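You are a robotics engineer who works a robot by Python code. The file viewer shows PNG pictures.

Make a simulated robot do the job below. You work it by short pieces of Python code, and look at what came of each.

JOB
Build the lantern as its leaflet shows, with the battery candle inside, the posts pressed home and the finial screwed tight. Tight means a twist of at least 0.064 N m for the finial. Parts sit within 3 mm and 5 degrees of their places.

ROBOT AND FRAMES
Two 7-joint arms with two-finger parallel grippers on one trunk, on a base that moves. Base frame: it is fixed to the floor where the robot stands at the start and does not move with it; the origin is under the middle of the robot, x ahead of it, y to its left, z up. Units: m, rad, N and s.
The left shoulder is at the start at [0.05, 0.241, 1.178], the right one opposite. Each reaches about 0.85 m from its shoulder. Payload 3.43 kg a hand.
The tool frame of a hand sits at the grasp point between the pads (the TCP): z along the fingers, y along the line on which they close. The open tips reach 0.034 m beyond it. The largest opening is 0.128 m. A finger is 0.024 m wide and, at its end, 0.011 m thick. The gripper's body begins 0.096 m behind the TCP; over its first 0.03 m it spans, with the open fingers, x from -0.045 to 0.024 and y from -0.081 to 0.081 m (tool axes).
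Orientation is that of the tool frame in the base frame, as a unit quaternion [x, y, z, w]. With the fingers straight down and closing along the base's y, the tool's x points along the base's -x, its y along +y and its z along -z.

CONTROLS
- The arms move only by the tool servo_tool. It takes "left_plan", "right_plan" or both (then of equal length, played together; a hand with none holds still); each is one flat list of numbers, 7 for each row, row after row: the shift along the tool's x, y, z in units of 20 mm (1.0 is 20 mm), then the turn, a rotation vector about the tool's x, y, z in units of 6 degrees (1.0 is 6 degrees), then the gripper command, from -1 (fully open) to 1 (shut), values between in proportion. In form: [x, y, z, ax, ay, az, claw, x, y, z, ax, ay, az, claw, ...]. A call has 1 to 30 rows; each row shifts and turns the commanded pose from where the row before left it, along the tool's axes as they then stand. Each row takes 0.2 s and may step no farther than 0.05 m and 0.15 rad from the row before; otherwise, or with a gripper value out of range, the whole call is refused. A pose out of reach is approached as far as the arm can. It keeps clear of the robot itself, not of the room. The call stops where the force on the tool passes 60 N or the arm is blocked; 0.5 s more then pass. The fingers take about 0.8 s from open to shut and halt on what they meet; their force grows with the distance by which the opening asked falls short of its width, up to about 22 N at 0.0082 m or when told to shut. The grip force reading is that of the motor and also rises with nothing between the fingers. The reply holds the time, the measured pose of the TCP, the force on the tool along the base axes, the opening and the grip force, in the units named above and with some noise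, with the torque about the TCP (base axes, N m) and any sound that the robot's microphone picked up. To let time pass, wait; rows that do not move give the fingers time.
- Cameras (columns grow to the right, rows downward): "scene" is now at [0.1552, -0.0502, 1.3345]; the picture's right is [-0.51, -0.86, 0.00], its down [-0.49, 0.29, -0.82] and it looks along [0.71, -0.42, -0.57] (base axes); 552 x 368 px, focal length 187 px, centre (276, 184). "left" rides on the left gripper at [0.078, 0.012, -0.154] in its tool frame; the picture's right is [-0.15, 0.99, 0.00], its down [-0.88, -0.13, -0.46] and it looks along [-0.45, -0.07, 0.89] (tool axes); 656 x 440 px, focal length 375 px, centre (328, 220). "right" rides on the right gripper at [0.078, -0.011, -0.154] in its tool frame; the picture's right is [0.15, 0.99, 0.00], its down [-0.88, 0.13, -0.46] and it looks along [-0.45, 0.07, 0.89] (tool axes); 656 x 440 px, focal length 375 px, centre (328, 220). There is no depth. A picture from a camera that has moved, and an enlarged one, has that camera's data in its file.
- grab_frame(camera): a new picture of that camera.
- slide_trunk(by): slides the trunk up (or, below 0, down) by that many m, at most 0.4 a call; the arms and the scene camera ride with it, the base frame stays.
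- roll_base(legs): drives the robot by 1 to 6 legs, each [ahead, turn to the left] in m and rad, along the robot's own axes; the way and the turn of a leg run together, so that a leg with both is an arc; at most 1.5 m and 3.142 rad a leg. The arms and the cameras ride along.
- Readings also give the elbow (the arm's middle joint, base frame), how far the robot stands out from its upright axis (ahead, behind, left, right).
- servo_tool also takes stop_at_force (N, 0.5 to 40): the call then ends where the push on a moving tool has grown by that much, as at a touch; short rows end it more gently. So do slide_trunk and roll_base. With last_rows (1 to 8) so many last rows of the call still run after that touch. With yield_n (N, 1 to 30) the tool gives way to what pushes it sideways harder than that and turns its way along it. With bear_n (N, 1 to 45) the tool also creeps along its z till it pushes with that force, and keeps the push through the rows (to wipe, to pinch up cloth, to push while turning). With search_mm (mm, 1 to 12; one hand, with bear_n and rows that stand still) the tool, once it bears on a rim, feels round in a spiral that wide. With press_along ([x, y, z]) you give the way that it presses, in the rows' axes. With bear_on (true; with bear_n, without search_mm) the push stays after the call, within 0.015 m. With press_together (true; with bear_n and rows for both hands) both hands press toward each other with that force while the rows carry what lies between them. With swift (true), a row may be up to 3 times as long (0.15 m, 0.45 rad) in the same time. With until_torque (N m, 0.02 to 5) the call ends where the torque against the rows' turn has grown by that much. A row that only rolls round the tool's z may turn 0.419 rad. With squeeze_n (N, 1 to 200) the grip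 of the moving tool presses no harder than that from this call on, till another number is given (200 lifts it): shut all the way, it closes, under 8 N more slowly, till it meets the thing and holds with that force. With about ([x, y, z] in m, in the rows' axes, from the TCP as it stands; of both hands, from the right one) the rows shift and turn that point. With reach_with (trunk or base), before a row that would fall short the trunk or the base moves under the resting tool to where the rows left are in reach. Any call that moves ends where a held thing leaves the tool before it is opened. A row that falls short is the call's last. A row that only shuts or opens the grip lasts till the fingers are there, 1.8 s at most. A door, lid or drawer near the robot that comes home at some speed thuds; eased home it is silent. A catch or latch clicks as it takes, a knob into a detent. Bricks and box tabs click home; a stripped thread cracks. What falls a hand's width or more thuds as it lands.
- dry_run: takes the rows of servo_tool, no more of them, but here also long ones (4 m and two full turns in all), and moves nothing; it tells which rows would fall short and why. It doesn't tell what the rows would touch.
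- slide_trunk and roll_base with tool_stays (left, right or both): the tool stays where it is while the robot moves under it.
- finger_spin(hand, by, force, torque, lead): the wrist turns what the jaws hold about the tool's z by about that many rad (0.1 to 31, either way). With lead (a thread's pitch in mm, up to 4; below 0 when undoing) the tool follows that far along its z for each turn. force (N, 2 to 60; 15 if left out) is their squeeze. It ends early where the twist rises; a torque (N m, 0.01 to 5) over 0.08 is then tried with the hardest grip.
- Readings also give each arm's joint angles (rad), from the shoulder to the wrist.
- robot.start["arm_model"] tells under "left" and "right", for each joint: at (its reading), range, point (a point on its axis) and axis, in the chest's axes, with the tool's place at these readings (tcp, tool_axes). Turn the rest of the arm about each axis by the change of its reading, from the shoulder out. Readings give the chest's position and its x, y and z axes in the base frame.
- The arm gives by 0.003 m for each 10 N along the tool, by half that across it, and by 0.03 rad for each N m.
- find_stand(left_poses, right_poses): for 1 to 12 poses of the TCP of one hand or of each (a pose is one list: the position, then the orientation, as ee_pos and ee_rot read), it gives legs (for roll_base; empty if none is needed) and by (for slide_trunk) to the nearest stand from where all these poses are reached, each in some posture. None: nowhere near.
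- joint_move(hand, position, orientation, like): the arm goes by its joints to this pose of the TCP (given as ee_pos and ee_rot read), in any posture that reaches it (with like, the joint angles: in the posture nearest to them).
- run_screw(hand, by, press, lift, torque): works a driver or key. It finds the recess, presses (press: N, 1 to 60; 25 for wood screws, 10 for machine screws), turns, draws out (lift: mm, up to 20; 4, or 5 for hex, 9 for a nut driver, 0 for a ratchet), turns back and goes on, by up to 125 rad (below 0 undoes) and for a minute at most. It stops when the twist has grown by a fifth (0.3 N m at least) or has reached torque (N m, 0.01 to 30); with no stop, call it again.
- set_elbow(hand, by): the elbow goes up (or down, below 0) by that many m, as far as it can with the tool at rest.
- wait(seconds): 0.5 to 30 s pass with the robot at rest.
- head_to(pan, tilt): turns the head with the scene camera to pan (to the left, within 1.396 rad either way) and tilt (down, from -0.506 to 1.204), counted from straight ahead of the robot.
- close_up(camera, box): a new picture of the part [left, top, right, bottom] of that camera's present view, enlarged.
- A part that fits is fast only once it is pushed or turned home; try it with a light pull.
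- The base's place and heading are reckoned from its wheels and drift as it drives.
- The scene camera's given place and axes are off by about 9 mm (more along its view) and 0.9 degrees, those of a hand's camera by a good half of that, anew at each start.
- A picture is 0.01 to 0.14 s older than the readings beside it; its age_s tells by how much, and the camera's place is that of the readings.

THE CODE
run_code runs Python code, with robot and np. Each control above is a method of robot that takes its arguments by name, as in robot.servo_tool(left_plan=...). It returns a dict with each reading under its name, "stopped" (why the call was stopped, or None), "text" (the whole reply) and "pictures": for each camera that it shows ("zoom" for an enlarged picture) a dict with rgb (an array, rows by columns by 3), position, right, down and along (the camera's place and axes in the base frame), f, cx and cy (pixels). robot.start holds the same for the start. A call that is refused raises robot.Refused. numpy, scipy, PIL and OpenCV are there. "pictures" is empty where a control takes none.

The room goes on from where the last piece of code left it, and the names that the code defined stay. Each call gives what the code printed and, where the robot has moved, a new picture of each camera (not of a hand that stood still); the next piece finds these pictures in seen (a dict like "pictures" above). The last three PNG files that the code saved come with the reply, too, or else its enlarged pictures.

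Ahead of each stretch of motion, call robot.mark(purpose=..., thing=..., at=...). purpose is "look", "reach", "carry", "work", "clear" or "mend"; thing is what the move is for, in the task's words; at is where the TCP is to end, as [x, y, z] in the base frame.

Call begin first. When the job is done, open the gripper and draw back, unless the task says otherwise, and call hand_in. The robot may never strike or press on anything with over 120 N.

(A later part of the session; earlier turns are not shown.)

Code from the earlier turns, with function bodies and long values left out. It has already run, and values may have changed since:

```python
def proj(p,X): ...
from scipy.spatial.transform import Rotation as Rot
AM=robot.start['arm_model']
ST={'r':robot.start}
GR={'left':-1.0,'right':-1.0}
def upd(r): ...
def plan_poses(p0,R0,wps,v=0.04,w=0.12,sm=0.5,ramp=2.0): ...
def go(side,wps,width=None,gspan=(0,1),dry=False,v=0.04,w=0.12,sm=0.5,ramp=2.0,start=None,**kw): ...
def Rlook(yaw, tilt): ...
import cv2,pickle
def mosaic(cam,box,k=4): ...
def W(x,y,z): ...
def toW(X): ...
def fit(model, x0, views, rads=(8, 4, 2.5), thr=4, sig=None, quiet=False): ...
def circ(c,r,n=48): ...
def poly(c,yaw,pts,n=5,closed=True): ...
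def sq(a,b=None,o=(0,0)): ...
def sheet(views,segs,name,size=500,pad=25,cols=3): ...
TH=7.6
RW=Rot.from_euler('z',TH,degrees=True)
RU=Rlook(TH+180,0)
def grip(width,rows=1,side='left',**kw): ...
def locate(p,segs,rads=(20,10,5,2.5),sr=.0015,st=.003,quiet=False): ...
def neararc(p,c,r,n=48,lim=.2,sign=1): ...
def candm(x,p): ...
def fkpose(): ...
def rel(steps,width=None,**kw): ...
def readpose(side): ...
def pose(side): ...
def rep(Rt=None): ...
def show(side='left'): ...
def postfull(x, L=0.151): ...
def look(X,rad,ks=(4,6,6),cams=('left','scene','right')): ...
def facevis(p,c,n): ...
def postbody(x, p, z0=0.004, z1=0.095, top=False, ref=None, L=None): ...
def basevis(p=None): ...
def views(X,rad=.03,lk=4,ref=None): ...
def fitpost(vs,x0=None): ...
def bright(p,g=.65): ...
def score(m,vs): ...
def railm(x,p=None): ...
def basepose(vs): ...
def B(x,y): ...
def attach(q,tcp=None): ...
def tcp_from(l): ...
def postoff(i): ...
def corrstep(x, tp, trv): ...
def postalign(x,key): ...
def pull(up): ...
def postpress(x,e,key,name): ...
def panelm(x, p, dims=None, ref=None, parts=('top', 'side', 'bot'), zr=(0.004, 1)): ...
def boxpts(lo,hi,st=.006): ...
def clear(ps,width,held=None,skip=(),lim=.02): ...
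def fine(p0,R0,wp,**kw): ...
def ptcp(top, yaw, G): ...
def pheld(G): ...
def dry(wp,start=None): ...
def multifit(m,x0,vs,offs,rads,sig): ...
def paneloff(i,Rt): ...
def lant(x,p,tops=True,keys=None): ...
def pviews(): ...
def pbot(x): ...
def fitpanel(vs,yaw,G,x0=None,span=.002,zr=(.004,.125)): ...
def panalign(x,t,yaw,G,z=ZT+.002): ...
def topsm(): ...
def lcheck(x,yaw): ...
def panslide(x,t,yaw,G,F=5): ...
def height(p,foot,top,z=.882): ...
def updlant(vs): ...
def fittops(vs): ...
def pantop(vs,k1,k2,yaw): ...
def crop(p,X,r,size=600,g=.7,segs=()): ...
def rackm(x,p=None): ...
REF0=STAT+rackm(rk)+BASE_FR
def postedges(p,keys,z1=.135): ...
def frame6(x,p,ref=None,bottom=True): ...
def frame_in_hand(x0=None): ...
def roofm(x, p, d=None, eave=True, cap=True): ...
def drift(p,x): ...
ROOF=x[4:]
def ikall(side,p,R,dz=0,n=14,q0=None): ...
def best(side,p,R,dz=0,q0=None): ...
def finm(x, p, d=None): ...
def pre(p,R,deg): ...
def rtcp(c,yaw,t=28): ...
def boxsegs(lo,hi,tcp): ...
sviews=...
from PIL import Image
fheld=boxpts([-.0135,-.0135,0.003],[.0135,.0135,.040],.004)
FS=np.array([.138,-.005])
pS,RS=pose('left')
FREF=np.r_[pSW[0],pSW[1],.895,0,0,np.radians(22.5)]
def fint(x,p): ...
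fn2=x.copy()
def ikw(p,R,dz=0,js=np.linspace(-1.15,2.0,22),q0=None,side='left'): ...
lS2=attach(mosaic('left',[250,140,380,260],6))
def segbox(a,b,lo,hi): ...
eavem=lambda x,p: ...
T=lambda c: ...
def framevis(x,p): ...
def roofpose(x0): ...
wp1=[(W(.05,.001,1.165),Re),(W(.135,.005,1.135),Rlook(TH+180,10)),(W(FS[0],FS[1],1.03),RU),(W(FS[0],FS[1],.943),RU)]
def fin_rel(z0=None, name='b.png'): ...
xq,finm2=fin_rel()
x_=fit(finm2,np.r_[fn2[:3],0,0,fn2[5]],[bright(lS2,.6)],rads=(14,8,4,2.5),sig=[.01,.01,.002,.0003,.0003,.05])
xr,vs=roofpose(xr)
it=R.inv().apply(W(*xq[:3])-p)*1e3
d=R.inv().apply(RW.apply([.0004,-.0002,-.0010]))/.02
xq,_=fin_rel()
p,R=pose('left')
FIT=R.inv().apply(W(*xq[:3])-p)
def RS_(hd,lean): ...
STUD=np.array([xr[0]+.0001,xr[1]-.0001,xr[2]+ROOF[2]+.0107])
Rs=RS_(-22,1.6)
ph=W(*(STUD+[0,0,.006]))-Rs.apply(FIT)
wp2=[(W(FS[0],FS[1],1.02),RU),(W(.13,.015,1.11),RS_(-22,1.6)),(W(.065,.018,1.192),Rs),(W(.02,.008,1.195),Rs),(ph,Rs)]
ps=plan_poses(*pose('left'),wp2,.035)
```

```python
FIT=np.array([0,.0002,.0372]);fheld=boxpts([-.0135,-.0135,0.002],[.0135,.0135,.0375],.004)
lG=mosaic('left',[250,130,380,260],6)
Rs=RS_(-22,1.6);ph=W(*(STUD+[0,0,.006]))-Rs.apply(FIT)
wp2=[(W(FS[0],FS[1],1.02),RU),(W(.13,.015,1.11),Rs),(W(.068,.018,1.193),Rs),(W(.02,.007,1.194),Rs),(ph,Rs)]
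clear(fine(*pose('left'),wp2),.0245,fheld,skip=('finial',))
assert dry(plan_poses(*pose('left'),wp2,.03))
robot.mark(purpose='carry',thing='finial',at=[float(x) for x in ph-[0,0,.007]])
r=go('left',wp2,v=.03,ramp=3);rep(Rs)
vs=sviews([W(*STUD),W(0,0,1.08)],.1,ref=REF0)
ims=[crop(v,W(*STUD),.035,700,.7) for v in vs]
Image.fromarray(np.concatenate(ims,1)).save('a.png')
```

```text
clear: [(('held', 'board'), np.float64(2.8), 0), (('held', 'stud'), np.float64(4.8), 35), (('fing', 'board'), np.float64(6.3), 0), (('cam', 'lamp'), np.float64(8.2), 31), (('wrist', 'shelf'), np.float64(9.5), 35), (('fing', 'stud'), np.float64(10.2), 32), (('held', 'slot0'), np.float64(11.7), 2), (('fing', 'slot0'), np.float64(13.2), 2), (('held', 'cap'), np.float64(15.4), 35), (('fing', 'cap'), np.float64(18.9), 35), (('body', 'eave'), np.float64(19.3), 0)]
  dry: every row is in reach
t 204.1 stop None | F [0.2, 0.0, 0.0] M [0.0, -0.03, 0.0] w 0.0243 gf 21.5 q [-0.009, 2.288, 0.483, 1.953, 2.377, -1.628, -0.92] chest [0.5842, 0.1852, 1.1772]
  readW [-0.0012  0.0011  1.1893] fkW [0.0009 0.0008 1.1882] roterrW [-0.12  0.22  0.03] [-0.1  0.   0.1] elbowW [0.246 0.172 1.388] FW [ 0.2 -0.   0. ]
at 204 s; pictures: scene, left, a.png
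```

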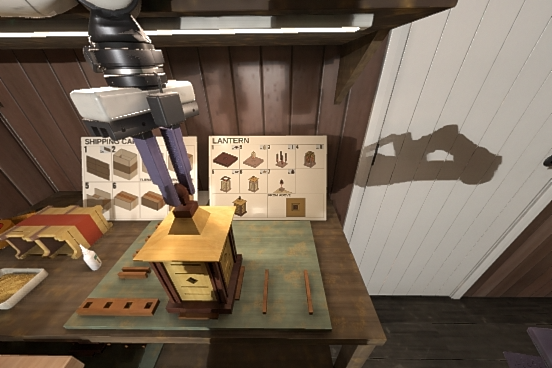

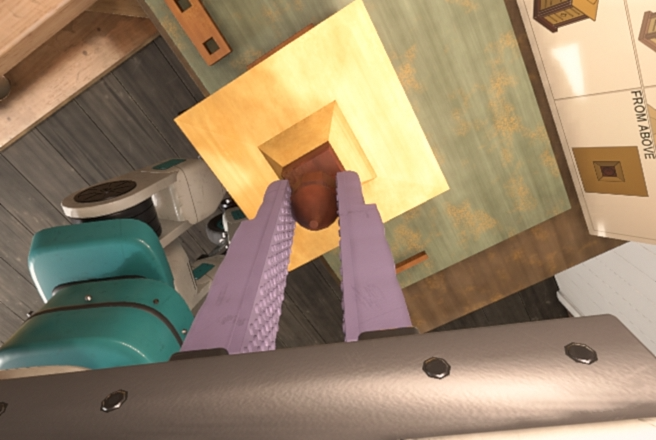

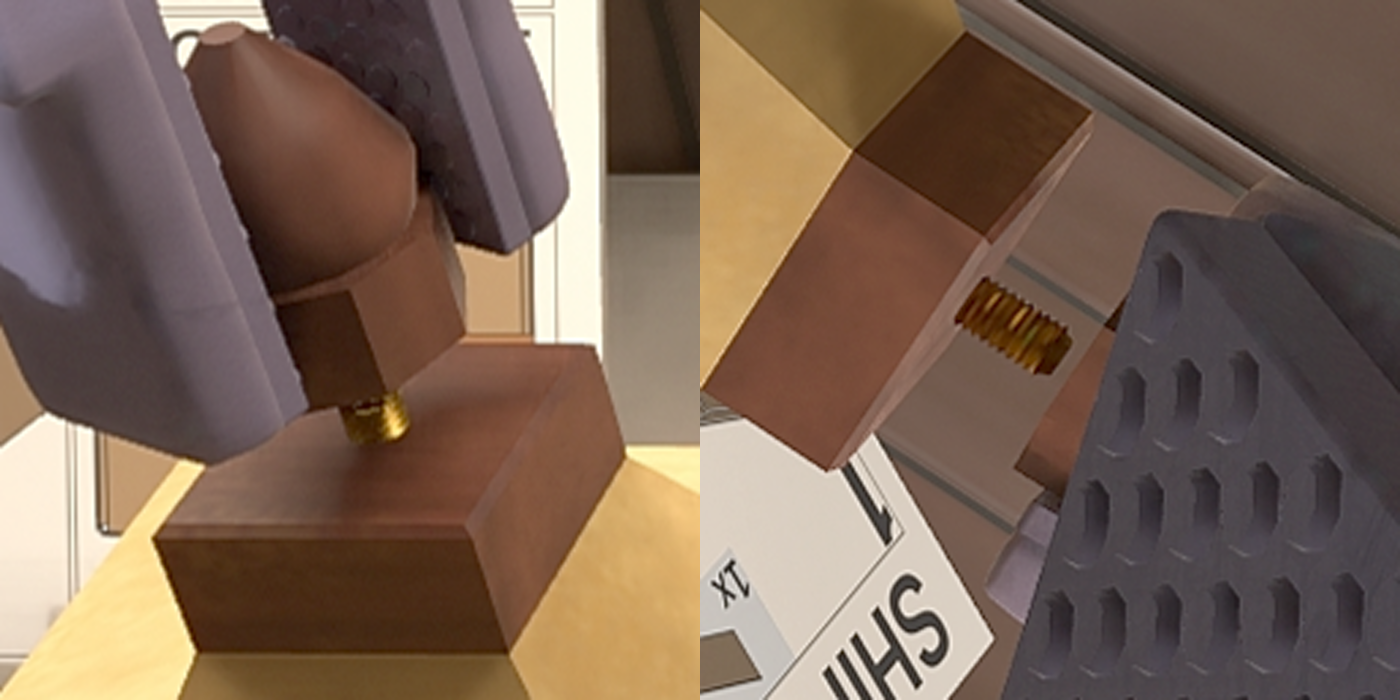

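```python
XR=xr.copy();XR[3:5]=0
def roofref(p,x=None):
    x=XR if x is None else x
    c=W(*x[:3]);R=RW*Rot.from_rotvec(x[3:6]);h=ROOF[0];k=.0160;zt=ROOF[2];zb=ROOF[2]-.0154;f_=lambda *v:c+R.apply(v)
    if p['cam']=='right':
        return [(f_(-h,h,0),f_(h,h,0),24),(f_(-h,h,0),f_(-h,-h,0),24)]+[(f_(a,b,zb),f_(a,b,zt),10) for a,b in ((k,k),(-k,k),(-k,-k))]+[(f_(-k,k,zb),f_(k,k,zb),10),(f_(-k,k,zb),f_(-k,-k,zb),10)]
    if p['cam']=='scene':
        return poly(c,R,sq(h),24)+[(f_(a,b,zb),f_(a,b,zt),10) for a,b in ((k,k),(-k,k),(-k,-k))]+[(f_(-k,k,z),f_(k,k,z),10) for z in (zb,zt)]+[(f_(-k,k,zb),f_(-k,-k,zb),10)]
    return poly(c,R,sq(h),30)
def fin3(x,q):
    c=W(*x[:3]);Rr_=RW*Rot.from_rotvec([x[3],x[4],0])
    S=finm(x,q)
    if q['cam']=='right': return [s for s in S if s[2]==5]
    return S+circ(c+Rr_.apply([0,0,.0356]),.00195,16)
def finpose(yaw=None,name='a.png',x0=None,sig=None):
    global FREF
    vs=sviews([W(*STUD),W(0,0,1.08),W(0,0,1.19)],.1,ref=REF0)
    vs=[locate(bright(v,.7),REF0+roofref(v),rads=(8,4,2.5),sr=.001,st=.002,quiet=False) for v in vs]
    l=attach(mosaic('left',[120,0,540,320],6));ll=locate(l,roofref(l),rads=(40,20,8,3),sr=.004,st=.004,quiet=False)
    pv,Rv=tcp_from(ll);pk,Rk=pose('left')
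    ax=lambda R:np.degrees(RW.inv().apply(-R.apply([0,0,1]))[:2]).round(2)
    print('tcp vision',toW(pv),'fk',toW(pk),'lean XY',ax(Rv),ax(Rk),'foot by hand',(toW(pv+Rv.apply(FIT))-STUD)*1e3)
    hd=RW.inv().apply(Rv.apply([1,0,0]));u=RW.inv().apply(-Rv.apply([0,0,1]))
    FREF=np.r_[toW(pv+Rv.apply(FIT)),-u[1],u[0],np.arctan2(hd[1],hd[0])+np.pi/8 if yaw is None else yaw] if x0 is None else np.array(x0)
    x,sc=multifit(fin3,FREF,vs+[ll],[np.zeros(3)]+[np.eye(3)[i]*s*.001 for i in range(3) for s in (-1,1)],(10,5,2.5),[.01]*3+[.01,.01,.1] if sig is None else sig)
    print('finial foot - stud tip',((x[:3]-STUD)*1e3).round(2),'rot',np.degrees(x[3:]).round(2),round(sc,2),'hand heading',np.degrees(np.arctan2(hd[1],hd[0])).round(1))
    ims=[crop(v,W(*STUD),.04,640,1,[s[:2] for s in fin3(x,v)+roofref(v)]+[(W(*STUD),W(*STUD)-[0,0,.0107])]) for v in vs+[ll]]
    Image.fromarray(np.concatenate(ims,1)).save(name)
    return x,vs+[ll],(pv,Rv)
xq,vv,tv=finpose()
z=robot.close_up(camera='scene',box=[20,0,230,140])['pictures']['zoom'];Image.fromarray(z['rgb']).save('b.png')
z=robot.grab_frame(camera='right')['pictures']['right'];Image.fromarray(z['rgb']).save('c.png')
```

```text
locate scene dW mm [-0.47  1.3  -0.74] rot deg [-0.18 -0.04  0.02] n 467 med 0.26
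locate right dW mm [ 0.47 -0.12 -0.89] rot deg [-0.07 -0.02  0.01] n 422 med 0.41
locate left dW mm [-0.54  2.56 -0.41] rot deg [-0.13  0.16 -0.05] n 101 med 0.07
tcp vision [-0.      0.0031  1.1879] fk [0.0009 0.0008 1.1882] lean XY [0.16 1.83] [-0.   1.7] foot by hand [0.5706 1.3857 4.4977]
finial foot - stud tip [0.36 1.66 3.14] rot [-2.39 -0.46  0.46] 0.63 hand heading -21.9
at 204 s; pictures: a.png, b.png, c.png
```

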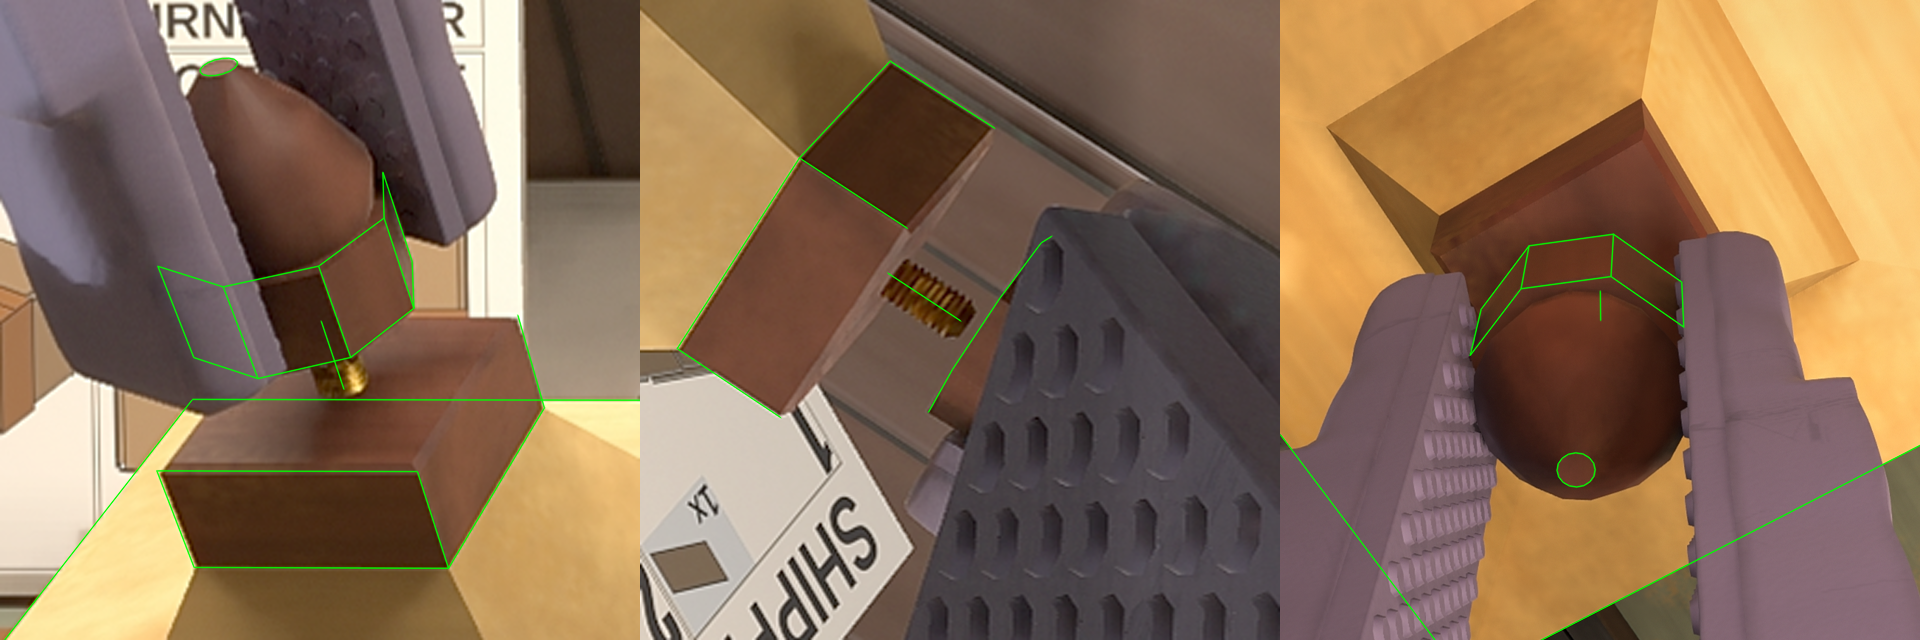

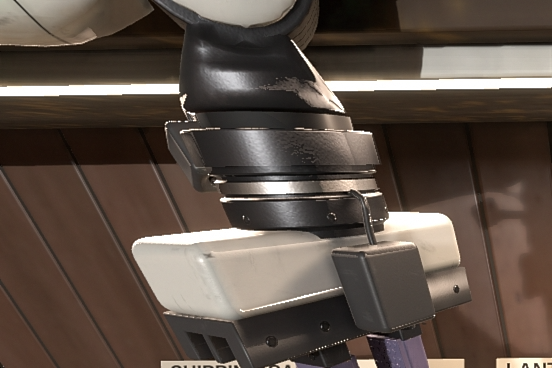

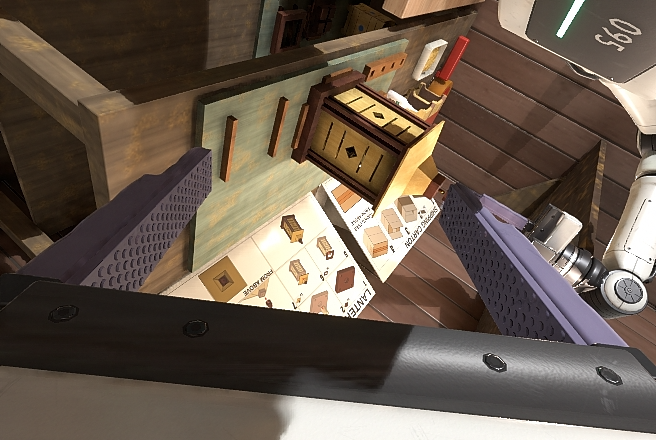

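```python
r_=ST['r'];Rc=np.array(r_['chest axes']).T;q=np.array(r_['left_joint angles'])
def jaxes(q):
    m=AM['left'];R=np.eye(3);A=[]
    for i in range(7):
        a=np.array(m['axis'][i]);a/=np.linalg.norm(a);A.append(R@a);R=R@Rot.from_rotvec(a*(q[i]-m['at'][i])).as_matrix()
    return np.array(A)
a6=Rc@jaxes(q)[5];a5=Rc@jaxes(q)[4];print('j6 axis W',RW.inv().apply(a6),'j5',RW.inv().apply(a5))
pv,Rv=tv;wc=pv-Rv.apply([0,0,.236]);print('wrist',toW(wc))
def ring(c,a,r,n=32):
    u=np.cross(a,[0,0,1.]);u/=np.linalg.norm(u);v=np.cross(a,u);t=np.linspace(0,2*np.pi,n+1);Q=c+r*(np.outer(np.cos(t),u)+np.outer(np.sin(t),v));return [(Q[i],Q[i+1]) for i in range(n)]
vs=sviews([wc,W(*STUD)],.1,ref=REF0)
def bsegs(p,R,lo,hi):
    import itertools
    C_=[np.array(c) for c in itertools.product(*zip(lo,hi))];return [(p+R.apply(a),p+R.apply(b)) for a,b in itertools.combinations(C_,2) if (a!=b).sum()==1]
S=ring(wc+.032*a6,a6,.03)+ring(wc-.032*a6,a6,.03)+bsegs(W(0,0,0),RW,[-.2,-.2,1.408],[.3,-.046,1.431])+bsegs(W(0,0,0),RW,[-.2,-.097,1.393],[.3,-.066,1.408])+bsegs(pv,Rv,[.066,-.004,-.19],[.104,.036,-.146])
ims=[crop(v,wc-[0,0,.03],.11,900,.6,S) for v in vs]
Image.fromarray(np.concatenate(ims,1)).save('a.png')
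```

```text
j6 axis W [-0.5122  0.8585 -0.0256] j5 [ 0.8575  0.5094 -0.0723]
wrist [0.0006 0.0106 1.4237]
at 204 s; pictures: a.png
```

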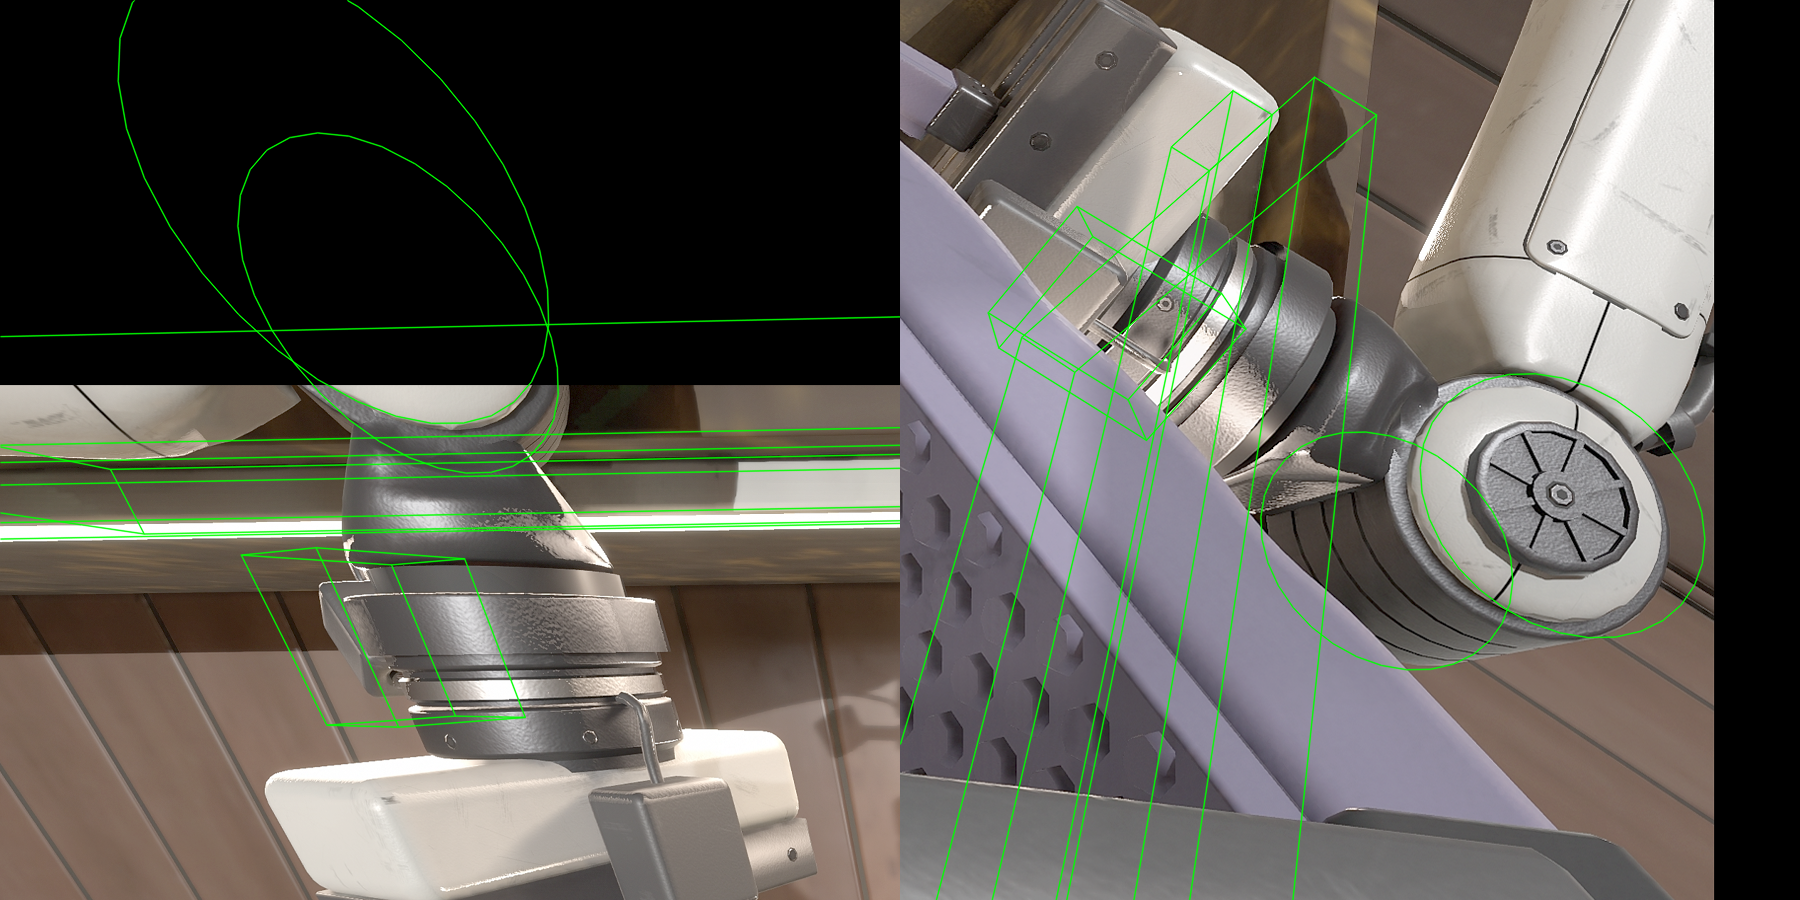

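```python
rel([(-.25,-1.0,-.8,.3,0,0),(-.2,-1.0,-.7,.3,0,0)]);rep(RS_(-22,1.0))
xq,vv,tv=finpose()
```

```text
t 204.7 stop None | F [-0.1, 0.1, 0.2] M [0.02, 0.01, 0.0] w 0.0243 gf 21.8 q [-0.019, 2.29, 0.485, 1.943, 2.381, -1.63, -0.927] chest [0.5841, 0.1851, 1.1772]
  readW [-0.0008 -0.0001  1.1872] fkW [ 0.0001 -0.0006  1.1882] roterrW [-0.28  0.1   0.04] [-0.25  0.07 -0.01] elbowW [0.251 0.172 1.386] FW [-0.1  0.1  0.2]
locate scene dW mm [-0.44  1.24 -0.69] rot deg [-0.17 -0.04  0.02] n 468 med 0.27
locate right dW mm [ 0.4   0.   -0.73] rot deg [-0.07 -0.01  0.01] n 421 med 0.42
locate left dW mm [ 0.12  2.43 -0.56] rot deg [-0.06  0.14  0.07] n 102 med 0.07
tcp vision [-0.0002  0.0016  1.1877] fk [ 0.0001 -0.0006  1.1882] lean XY [0.21 1.3 ] [0.07 1.25] foot by hand [0.3458 0.2749 4.3506]
finial foot - stud tip [0.11 0.54 2.99] rot [-1.87 -0.39  0.63] 0.62 hand heading -21.9
at 205 s; pictures: scene, a.png
```

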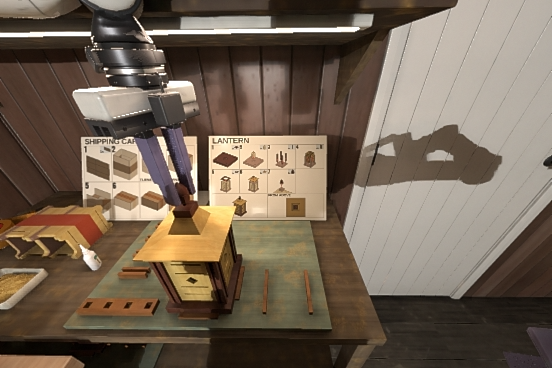

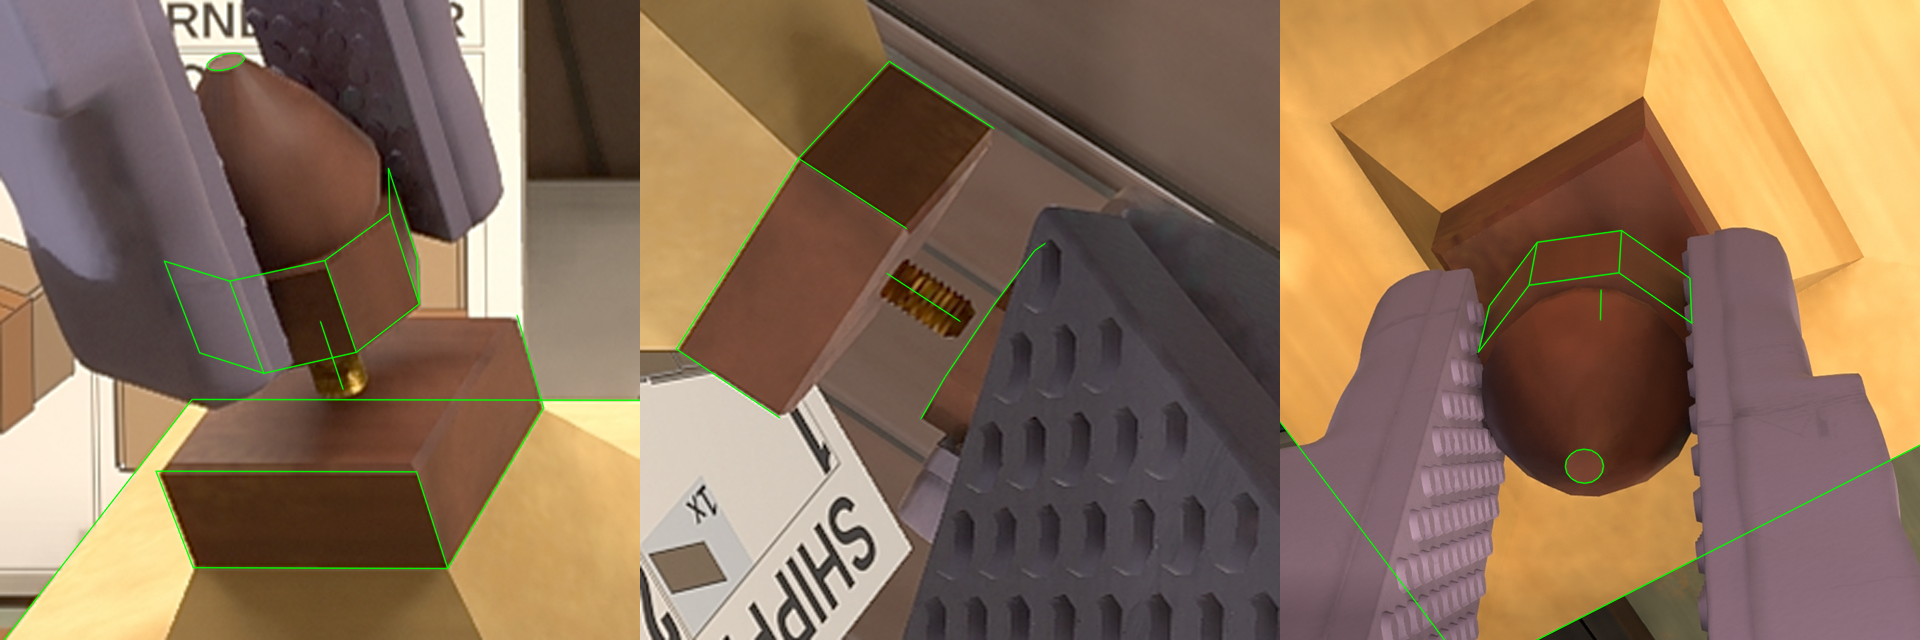

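```python
r=rel([(-.15,-.6,-1.2,.3,0,0)]+[(0,0,-1.2)]*9,stop_at_force=2.5);rep(RS_(-22,1.0))
xq,vv,tv=finpose()
```

```text
t 207.1 stop stopped in row 9 (left hand): the force on the tool changed by as much as was asked; the commanded pose now lies on the row's line, as far along as the tool got | F [0.3, -2.0, -0.3] M [0.13, 0.05, -0.01] w 0.0243 gf 21.9 q [-0.033, 2.281, 0.476, 1.955, 2.372, -1.614, -0.925] chest [0.5841, 0.1851, 1.1772]
  readW [-0.0007 -0.0005  1.1796] fkW [-0.0001 -0.002   1.1791] roterrW [0.22 0.21 0.15] [0.37 0.1  0.01] elbowW [0.248 0.167 1.386] FW [ 0.  -2.  -0.3]
  >> stopped in row 9 (left hand): the force on the tool changed by as much as was asked; the commanded pose now lies on the row's line, as far along as the tool got
locate scene dW mm [-0.67  2.39 -1.78] rot deg [-0.34 -0.08  0.02] n 470 med 0.28
locate right dW mm [ 0.81 -0.51 -1.73] rot deg [-0.12 -0.05  0.04] n 422 med 0.48
locate left dW mm [-0.24  2.09 -1.38] rot deg [0.17 0.05 0.02] n 100 med 0.07
tcp vision [-0.0005  0.0006  1.1779] fk [-0.0001 -0.002   1.1791] lean XY [0.15 0.46] [0.1  0.63] foot by hand [ 0.0998 -0.2236 -5.4722]
finial foot - stud tip [-0.12  0.15 -6.78] rot [-0.56 -0.47  0.36] 0.62 hand heading -22.0
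at 207 s; pictures: scene, left, a.png
```

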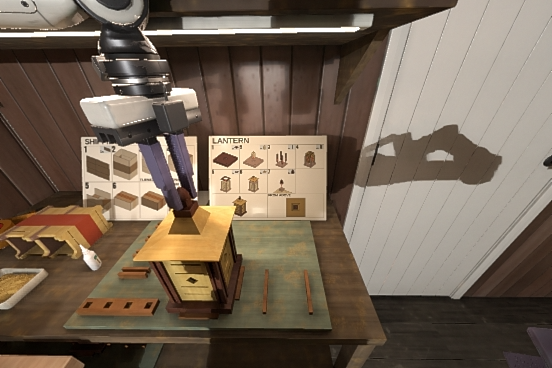

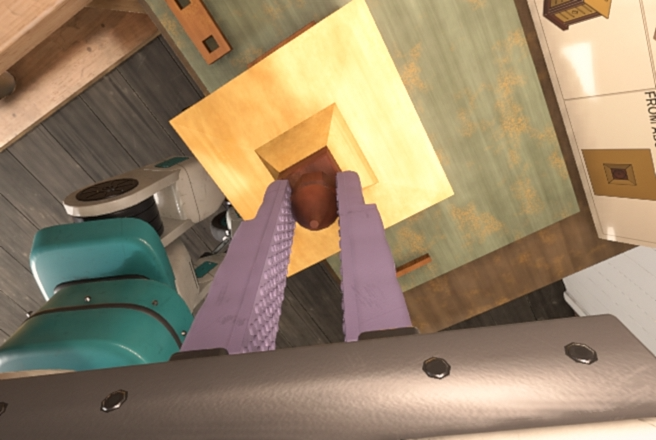

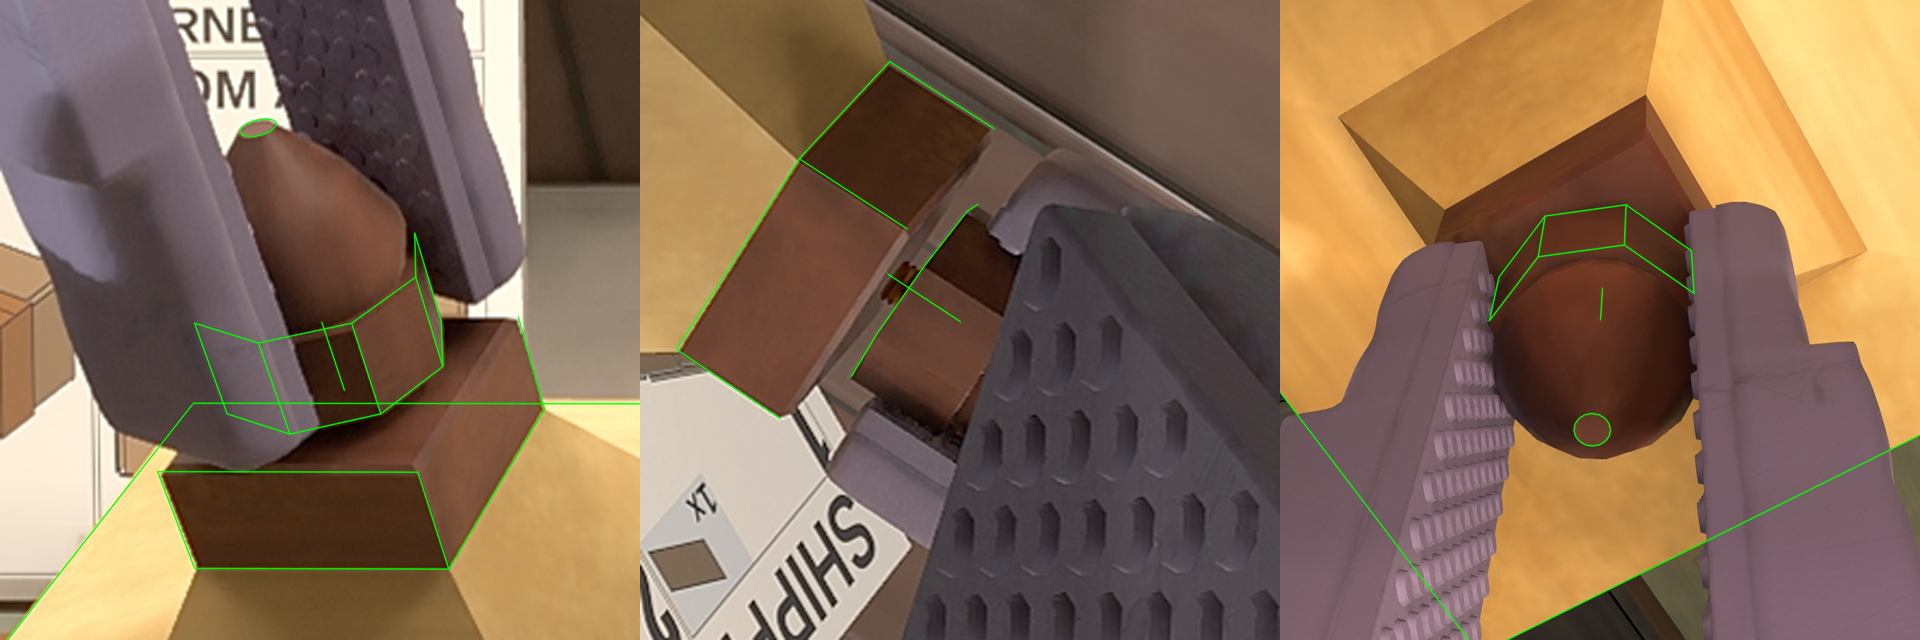

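```python
r=upd(robot.wait(seconds=.5));show();rep(RS_(-22,1.0));print(r['text'])
xr2,vs=roofpose(xr)
```

```text
t 207.6 stop None | F [-0.1, -0.5, 0.4] M [0.06, 0.0, 0.0] w 0.0243 gf 22.2 q [-0.033, 2.281, 0.476, 1.955, 2.372, -1.614, -0.925] chest [0.5841, 0.1851, 1.1772]
  readW [-0.0007 -0.0005  1.1796] fkW [-0.0001 -0.002   1.1791] roterrW [0.22 0.21 0.15] [0.37 0.1  0.01] elbowW [0.248 0.167 1.386] FW [-0.2 -0.5  0.4]
  >> left_mean force: [-0.06, -0.48, -0.36]
clock: 207.6
left_ee_pos: [0.7852, -0.224, 1.1796]
left_ee_rot: [0.992, -0.124, 0.0, 0.007]
left_wrist_force: [-0.1, -0.5, 0.4]
left_mean force: [-0.06, -0.48, -0.36]
left_moment: [0.06, 0.0, 0.0]
left_gripper_width: 0.0243
left_grasp_force: 22.2
left_joint angles: [-0.033, 2.281, 0.476, 1.955, 2.372, -1.614, -0.925]
left_elbow: [1.0098, -0.0251, 1.3859]
right_ee_pos: [0.3359, -0.0696, 1.1291]
right_ee_rot: [0.569, 0.642, 0.253, 0.447]
right_wrist_force: [0.4, 0.1, 0.3]
right_mean force: [-0.12, -0.39, 0.42]
right_moment: [0.0, 0.0, 0.03]
right_gripper_width: 0.128
right_grasp_force: 0.0
right_joint angles: [-1.166, 1.684, 1.375, 2.168, -0.494, 1.114, -3.005]
right_elbow: [0.029, 0.2524, 1.1941]
trunk travel left (down, up): [-0.348, 0.053]
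robot x, y, heading: [0.5828, 0.1847, -1.869]
stands out: [0.397, 0.28, 0.545, 0.61]
chest position: [0.5841, 0.1851, 1.1772]
chest axes: [[-0.2962, -0.9551, -0.0001], [0.9551, -0.2962, 0.0], [0.0, -0.0001, 1.0]]
head pan, tilt: [0.449, 0.552]
locate scene dW mm [-0.23  2.56 -1.49] rot deg [-0.35 -0.03  0.  ] n 344 med 0.17
locate right dW mm [ 0.03 -0.09 -0.13] rot deg [-0.   -0.01  0.01] n 408 med 0.39
fit [(24, 30, 0.05), (85, 106, 0.38)]
roof [  -1.93    0.87 1078.66] [-0.24 -0.25 -0.06] 0.71 frame [  -0.5     0.21 1075.13] [ 0.   -0.04 -0.38]
at 208 s; pictures: scene, a.png
```

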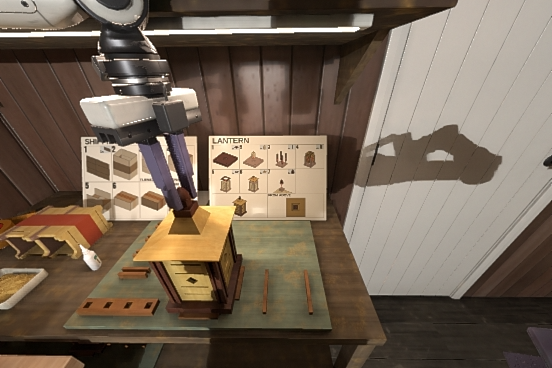

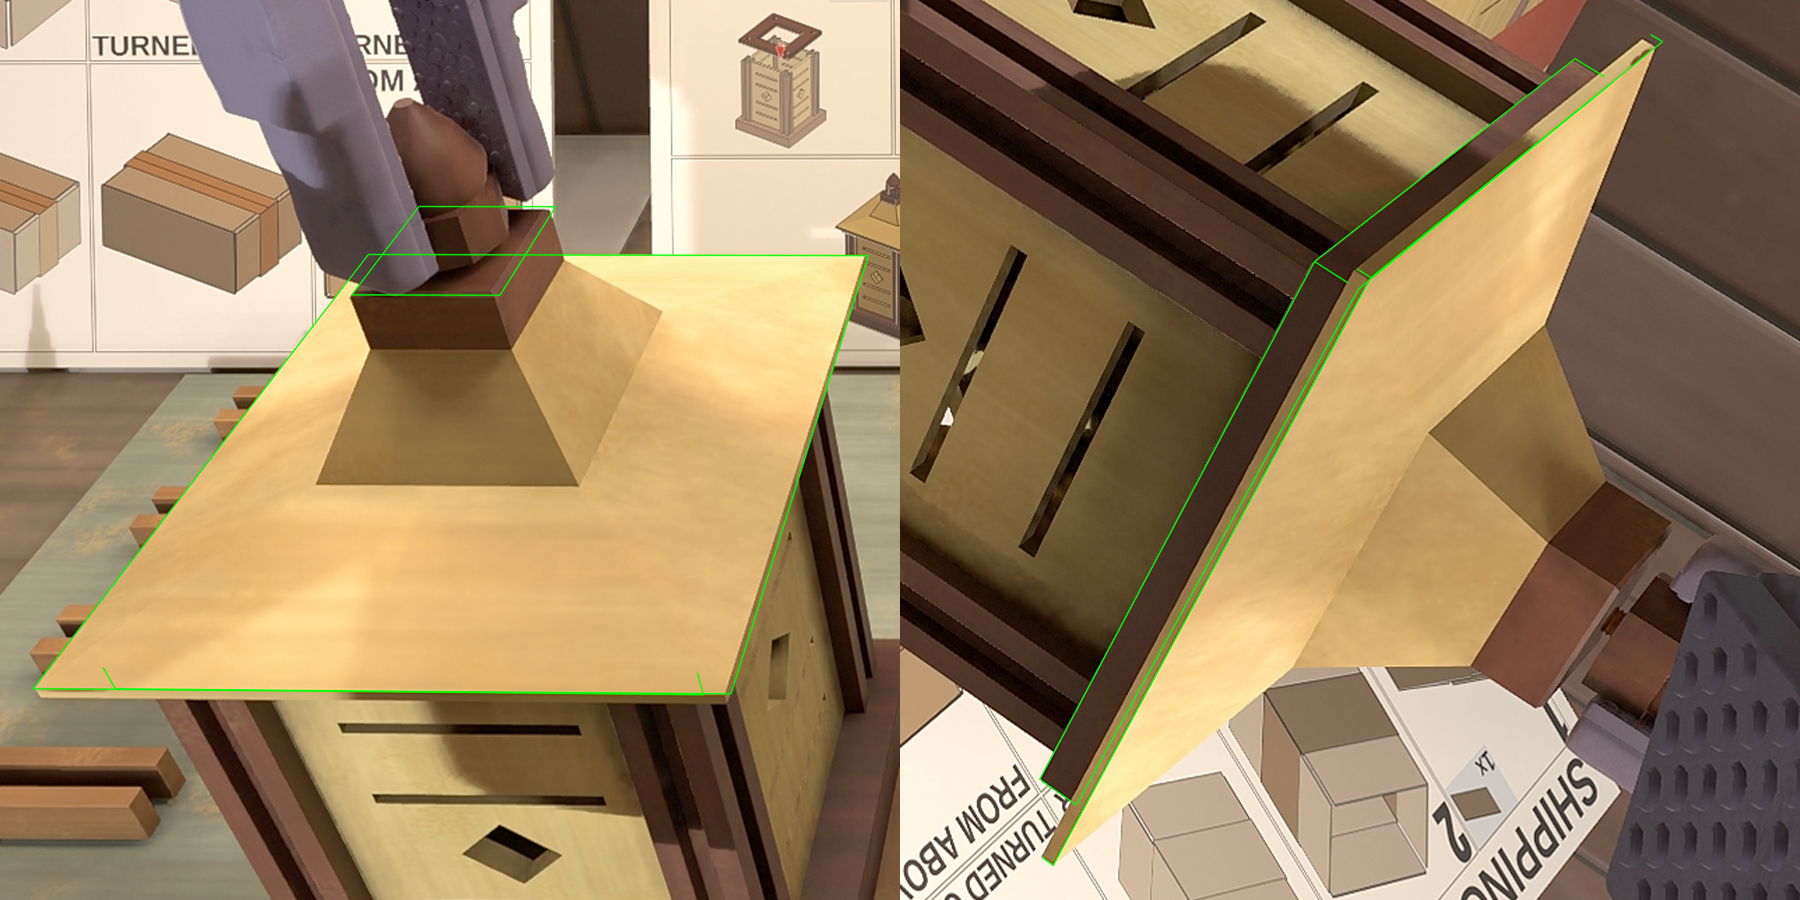

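```python
robot.mark(purpose='work',thing='finial',at=[float(x) for x in pose('left')[0]-[0,0,.003]])
r=upd(robot.finger_spin(hand='left',by=3.14,lead=1.0,force=15));print(r['text']);rep(RS_(-22,1.0))
vs=sviews([W(*STUD),W(0,0,1.08)],.1,ref=REF0)
l=mosaic('left',[250,110,380,240],6)
ims=[crop(v,W(*STUD),.035,700,.7) for v in vs]+[cv2.resize(l['rgb'],(700,700))]
Image.fromarray(np.concatenate(ims,1)).save('a.png')
```

```text
clock: 218.0
left_ee_pos: [0.7868, -0.2257, 1.1788]
left_ee_rot: [0.992, -0.125, 0.002, 0.01]
left_wrist_force: [0.0, 0.1, -0.3]
left_mean force: [0.12, -0.07, 0.29]
left_moment: [0.0, 0.0, 0.0]
left_gripper_width: 0.0384
left_grasp_force: 0.1
left_joint angles: [-0.086, 2.215, 0.571, 1.96, 2.32, -1.665, -0.871]
left_elbow: [1.0202, -0.0357, 1.3675]
right_ee_pos: [0.3358, -0.0695, 1.1291]
right_ee_rot: [0.569, 0.642, 0.253, 0.447]
right_wrist_force: [0.6, -0.4, -0.5]
right_mean force: [-0.45, -0.15, -0.06]
right_moment: [0.04, 0.01, -0.01]
right_gripper_width: 0.128
right_grasp_force: 0.1
right_joint angles: [-1.166, 1.684, 1.375, 2.168, -0.494, 1.114, -3.005]
right_elbow: [0.029, 0.2524, 1.1941]
trunk travel left (down, up): [-0.348, 0.053]
robot x, y, heading: [0.5828, 0.1847, -1.869]
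stands out: [0.397, 0.28, 0.557, 0.61]
chest position: [0.5841, 0.1852, 1.1772]
chest axes: [[-0.2962, -0.9551, 0.0], [0.9551, -0.2962, 0.0], [0.0, 0.0, 1.0]]
head pan, tilt: [0.449, 0.552]
fingers rolled: 3.142
strokes: 3
  readW [ 0.0007 -0.0024  1.1788] fkW [ 0.0007 -0.0026  1.179 ] roterrW [-0.17  0.07  0.04] [-0.13  0.08 -0.02] elbowW [0.257 0.155 1.368] FW [ 0.   0.1 -0.3]
  >> left_mean force: [0.12, -0.07, 0.29]
  >> fingers rolled: 3.142
  >> strokes: 3
at 218 s; pictures: scene, left
```

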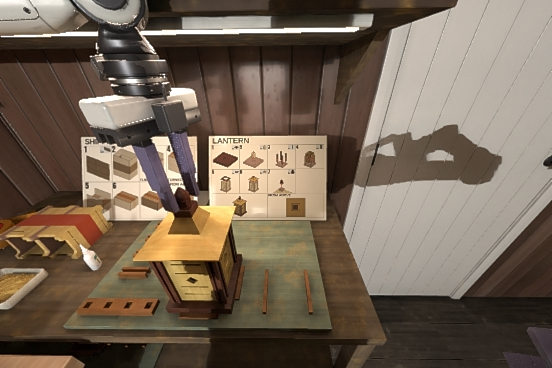

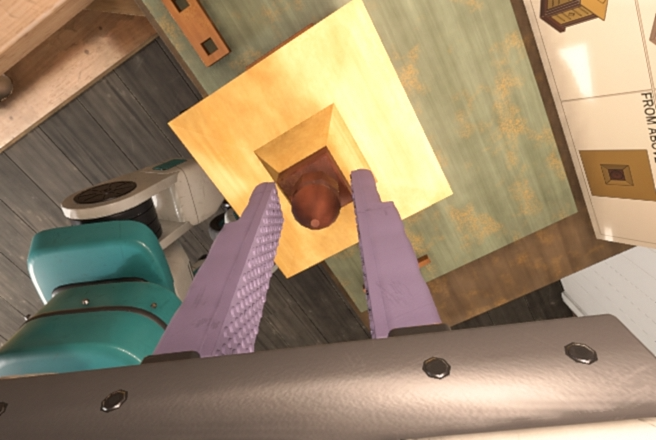

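```python
vprev=vv
def gapview(vr,name=None):
    # right camera, turned upright, around the finial's foot
    X=W(*(STUD-[0,0,.009]));im=crop(vr,X,.022,700,.8)
    a=proj(vr,X);b=proj(vr,X+[0,0,.01]);ang=np.degrees(np.arctan2(b[1]-a[1],b[0]-a[0]))+90
    return cv2.warpAffine(im,cv2.getRotationMatrix2D((350,350),ang,1),(700,700))
best_=None
xq_prev=xq.copy()
xq,vv,tv=finpose(x0=np.r_[xq[:2],xq[2]-.0005,0,0,xq[5]],name='d.png')
Image.fromarray(np.concatenate([gapview(vprev[1]),gapview(vv[1])],1)).save('e.png')
```

```text
locate scene dW mm [-1.56  2.28 -2.25] rot deg [-0.35 -0.17  0.06] n 462 med 0.36
locate right dW mm [ 0.7  -0.27 -1.74] rot deg [-0.14 -0.05  0.04] n 421 med 0.41
locate left dW mm [-1.11  3.38 -0.81] rot deg [-0.05  0.04 -0.24] n 103 med 0.07
tcp vision [-0.0004  0.0009  1.1782] fk [ 0.0007 -0.0026  1.179 ] lean XY [0.13 1.18] [0.08 1.13] foot by hand [ 0.2373 -0.3181 -5.2098]
finial foot - stud tip [-0.09  0.18 -7.4 ] rot [-0.39 -0.56  0.26] 0.65 hand heading -22.2
at 218 s; pictures: d.png, e.png
```

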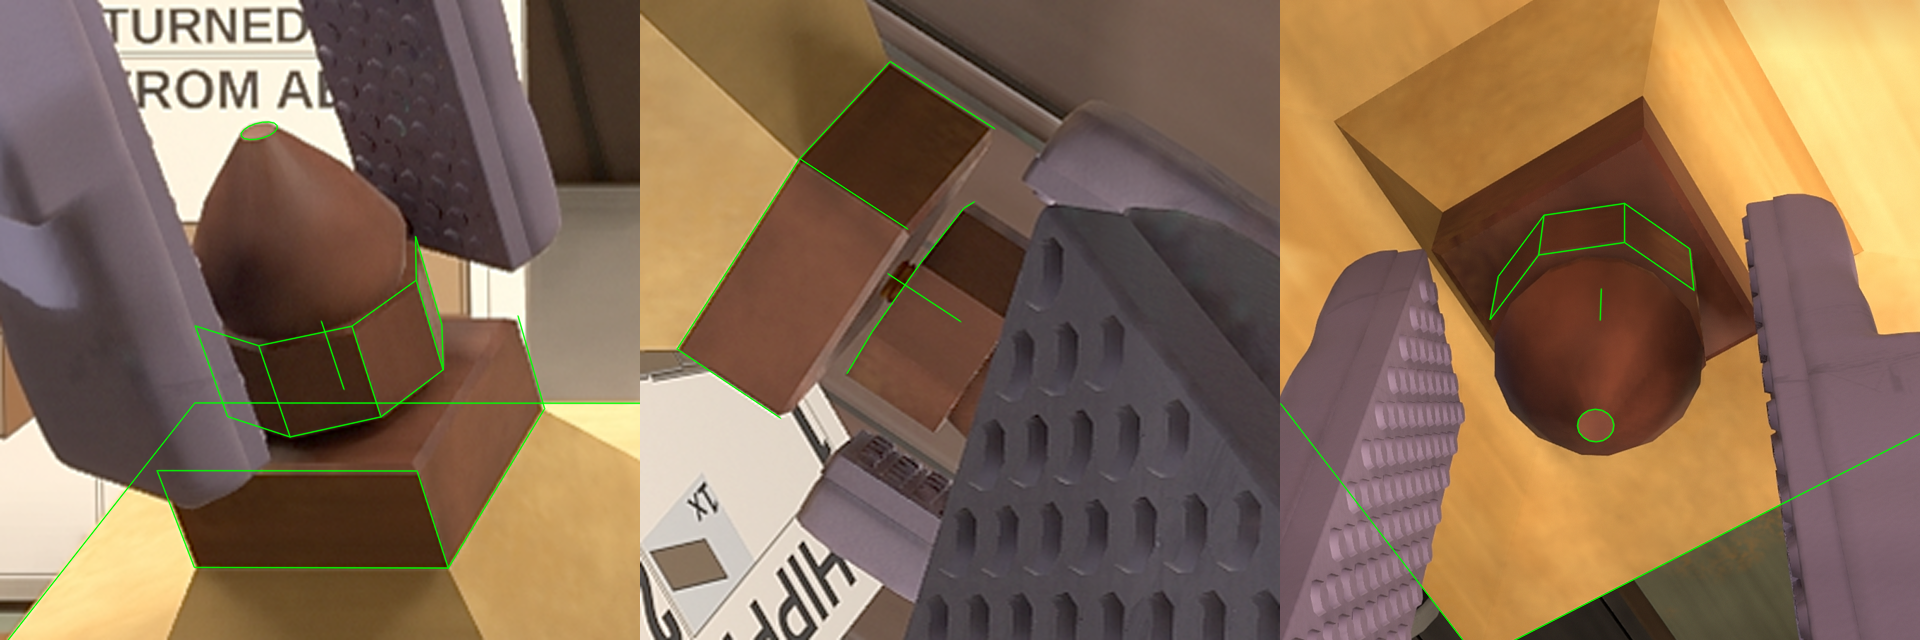

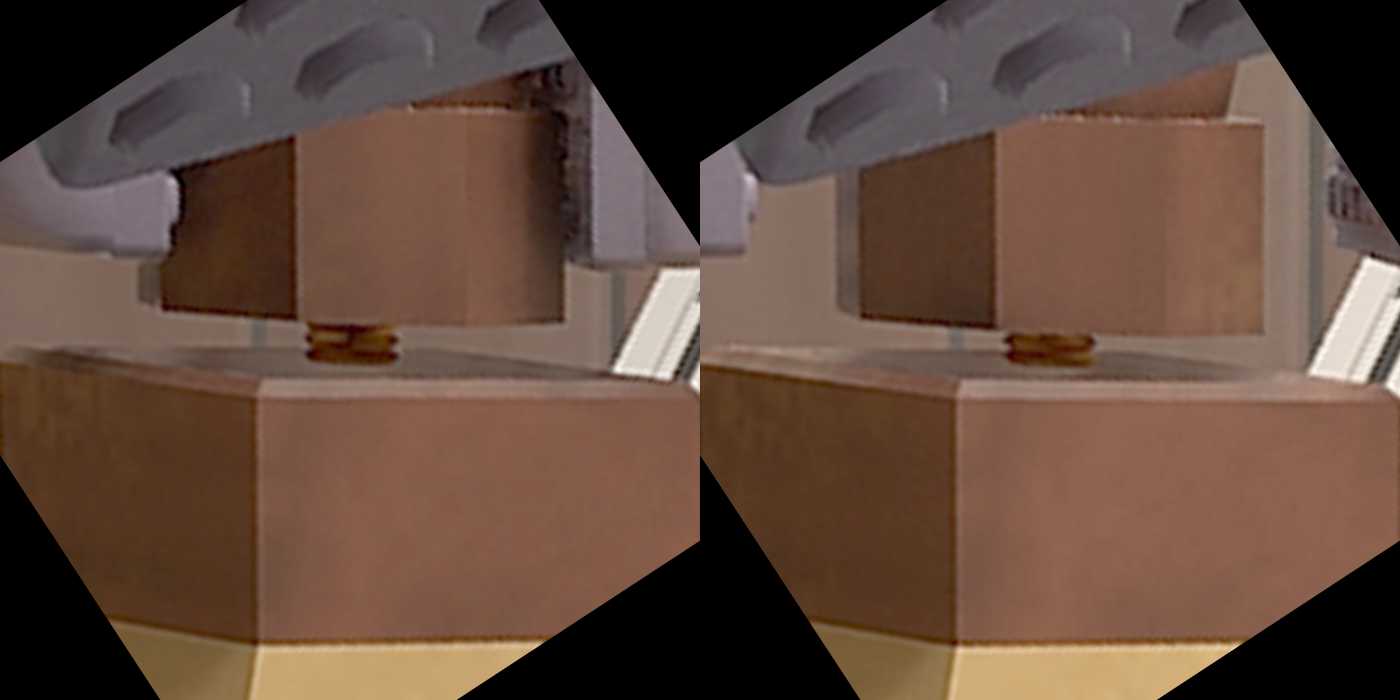

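```python
vprev=vv
r=upd(robot.finger_spin(hand='left',by=22,lead=1.0,force=15,torque=0.1));print(r['text']);print(r['stopped']);rep(RS_(-22,1.0))
vs=sviews([W(*STUD),W(0,0,1.08)],.1,ref=REF0)
l=mosaic('left',[250,110,380,240],6)
ims=[crop(vs[0],W(*STUD),.035,700,.7),gapview(bright(vs[1],.7)),cv2.resize(l['rgb'],(700,700))]
Image.fromarray(np.concatenate(ims,1)).save('f.png')
```

```text
clock: 260.9
left_ee_pos: [0.7864, -0.2243, 1.1771]
left_ee_rot: [0.943, 0.333, -0.003, 0.011]
left_wrist_force: [-0.1, -1.0, -0.7]
left_mean force: [-0.31, 0.41, -0.08]
left_moment: [0.02, 0.0, -0.01]
left_gripper_width: 0.0388
left_grasp_force: 0.1
left_joint angles: [0.002, 2.3, 0.431, 1.97, 2.379, -1.585, -0.012]
left_elbow: [1.007, -0.018, 1.3899]
right_ee_pos: [0.3359, -0.0696, 1.1291]
right_ee_rot: [0.569, 0.642, 0.253, 0.447]
right_wrist_force: [-0.1, -0.7, 1.2]
right_mean force: [0.28, 0.13, 0.16]
right_moment: [0.05, 0.0, 0.02]
right_gripper_width: 0.128
right_grasp_force: 0.0
right_joint angles: [-1.166, 1.684, 1.375, 2.168, -0.494, 1.114, -3.005]
right_elbow: [0.029, 0.2524, 1.1941]
trunk travel left (down, up): [-0.348, 0.053]
robot x, y, heading: [0.5828, 0.1847, -1.869]
stands out: [0.387, 0.28, 0.541, 0.61]
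chest position: [0.5841, 0.1852, 1.1772]
chest axes: [[-0.2962, -0.9551, 0.0], [0.9551, -0.2962, 0.0], [0.0, 0.0, 1.0]]
head pan, tilt: [0.449, 0.552]
fingers rolled: 15.743
strokes: 8
stopped: the twist at the wrist rose to the torque asked for
the twist at the wrist rose to the torque asked for
  readW [ 0.0005 -0.001   1.1771] fkW [ 0.0019 -0.0018  1.1777] roterrW [-0.25  1.14 53.29] [-0.28  1.28 53.36] elbowW [0.246 0.174 1.39 ] FW [-0.2 -1.  -0.7]
  >> left_mean force: [-0.31, 0.41, -0.08]
  >> fingers rolled: 15.743
  >> strokes: 8
  >> stopped: the twist at the wrist rose to the torque asked for
at 261 s; pictures: scene, left
```

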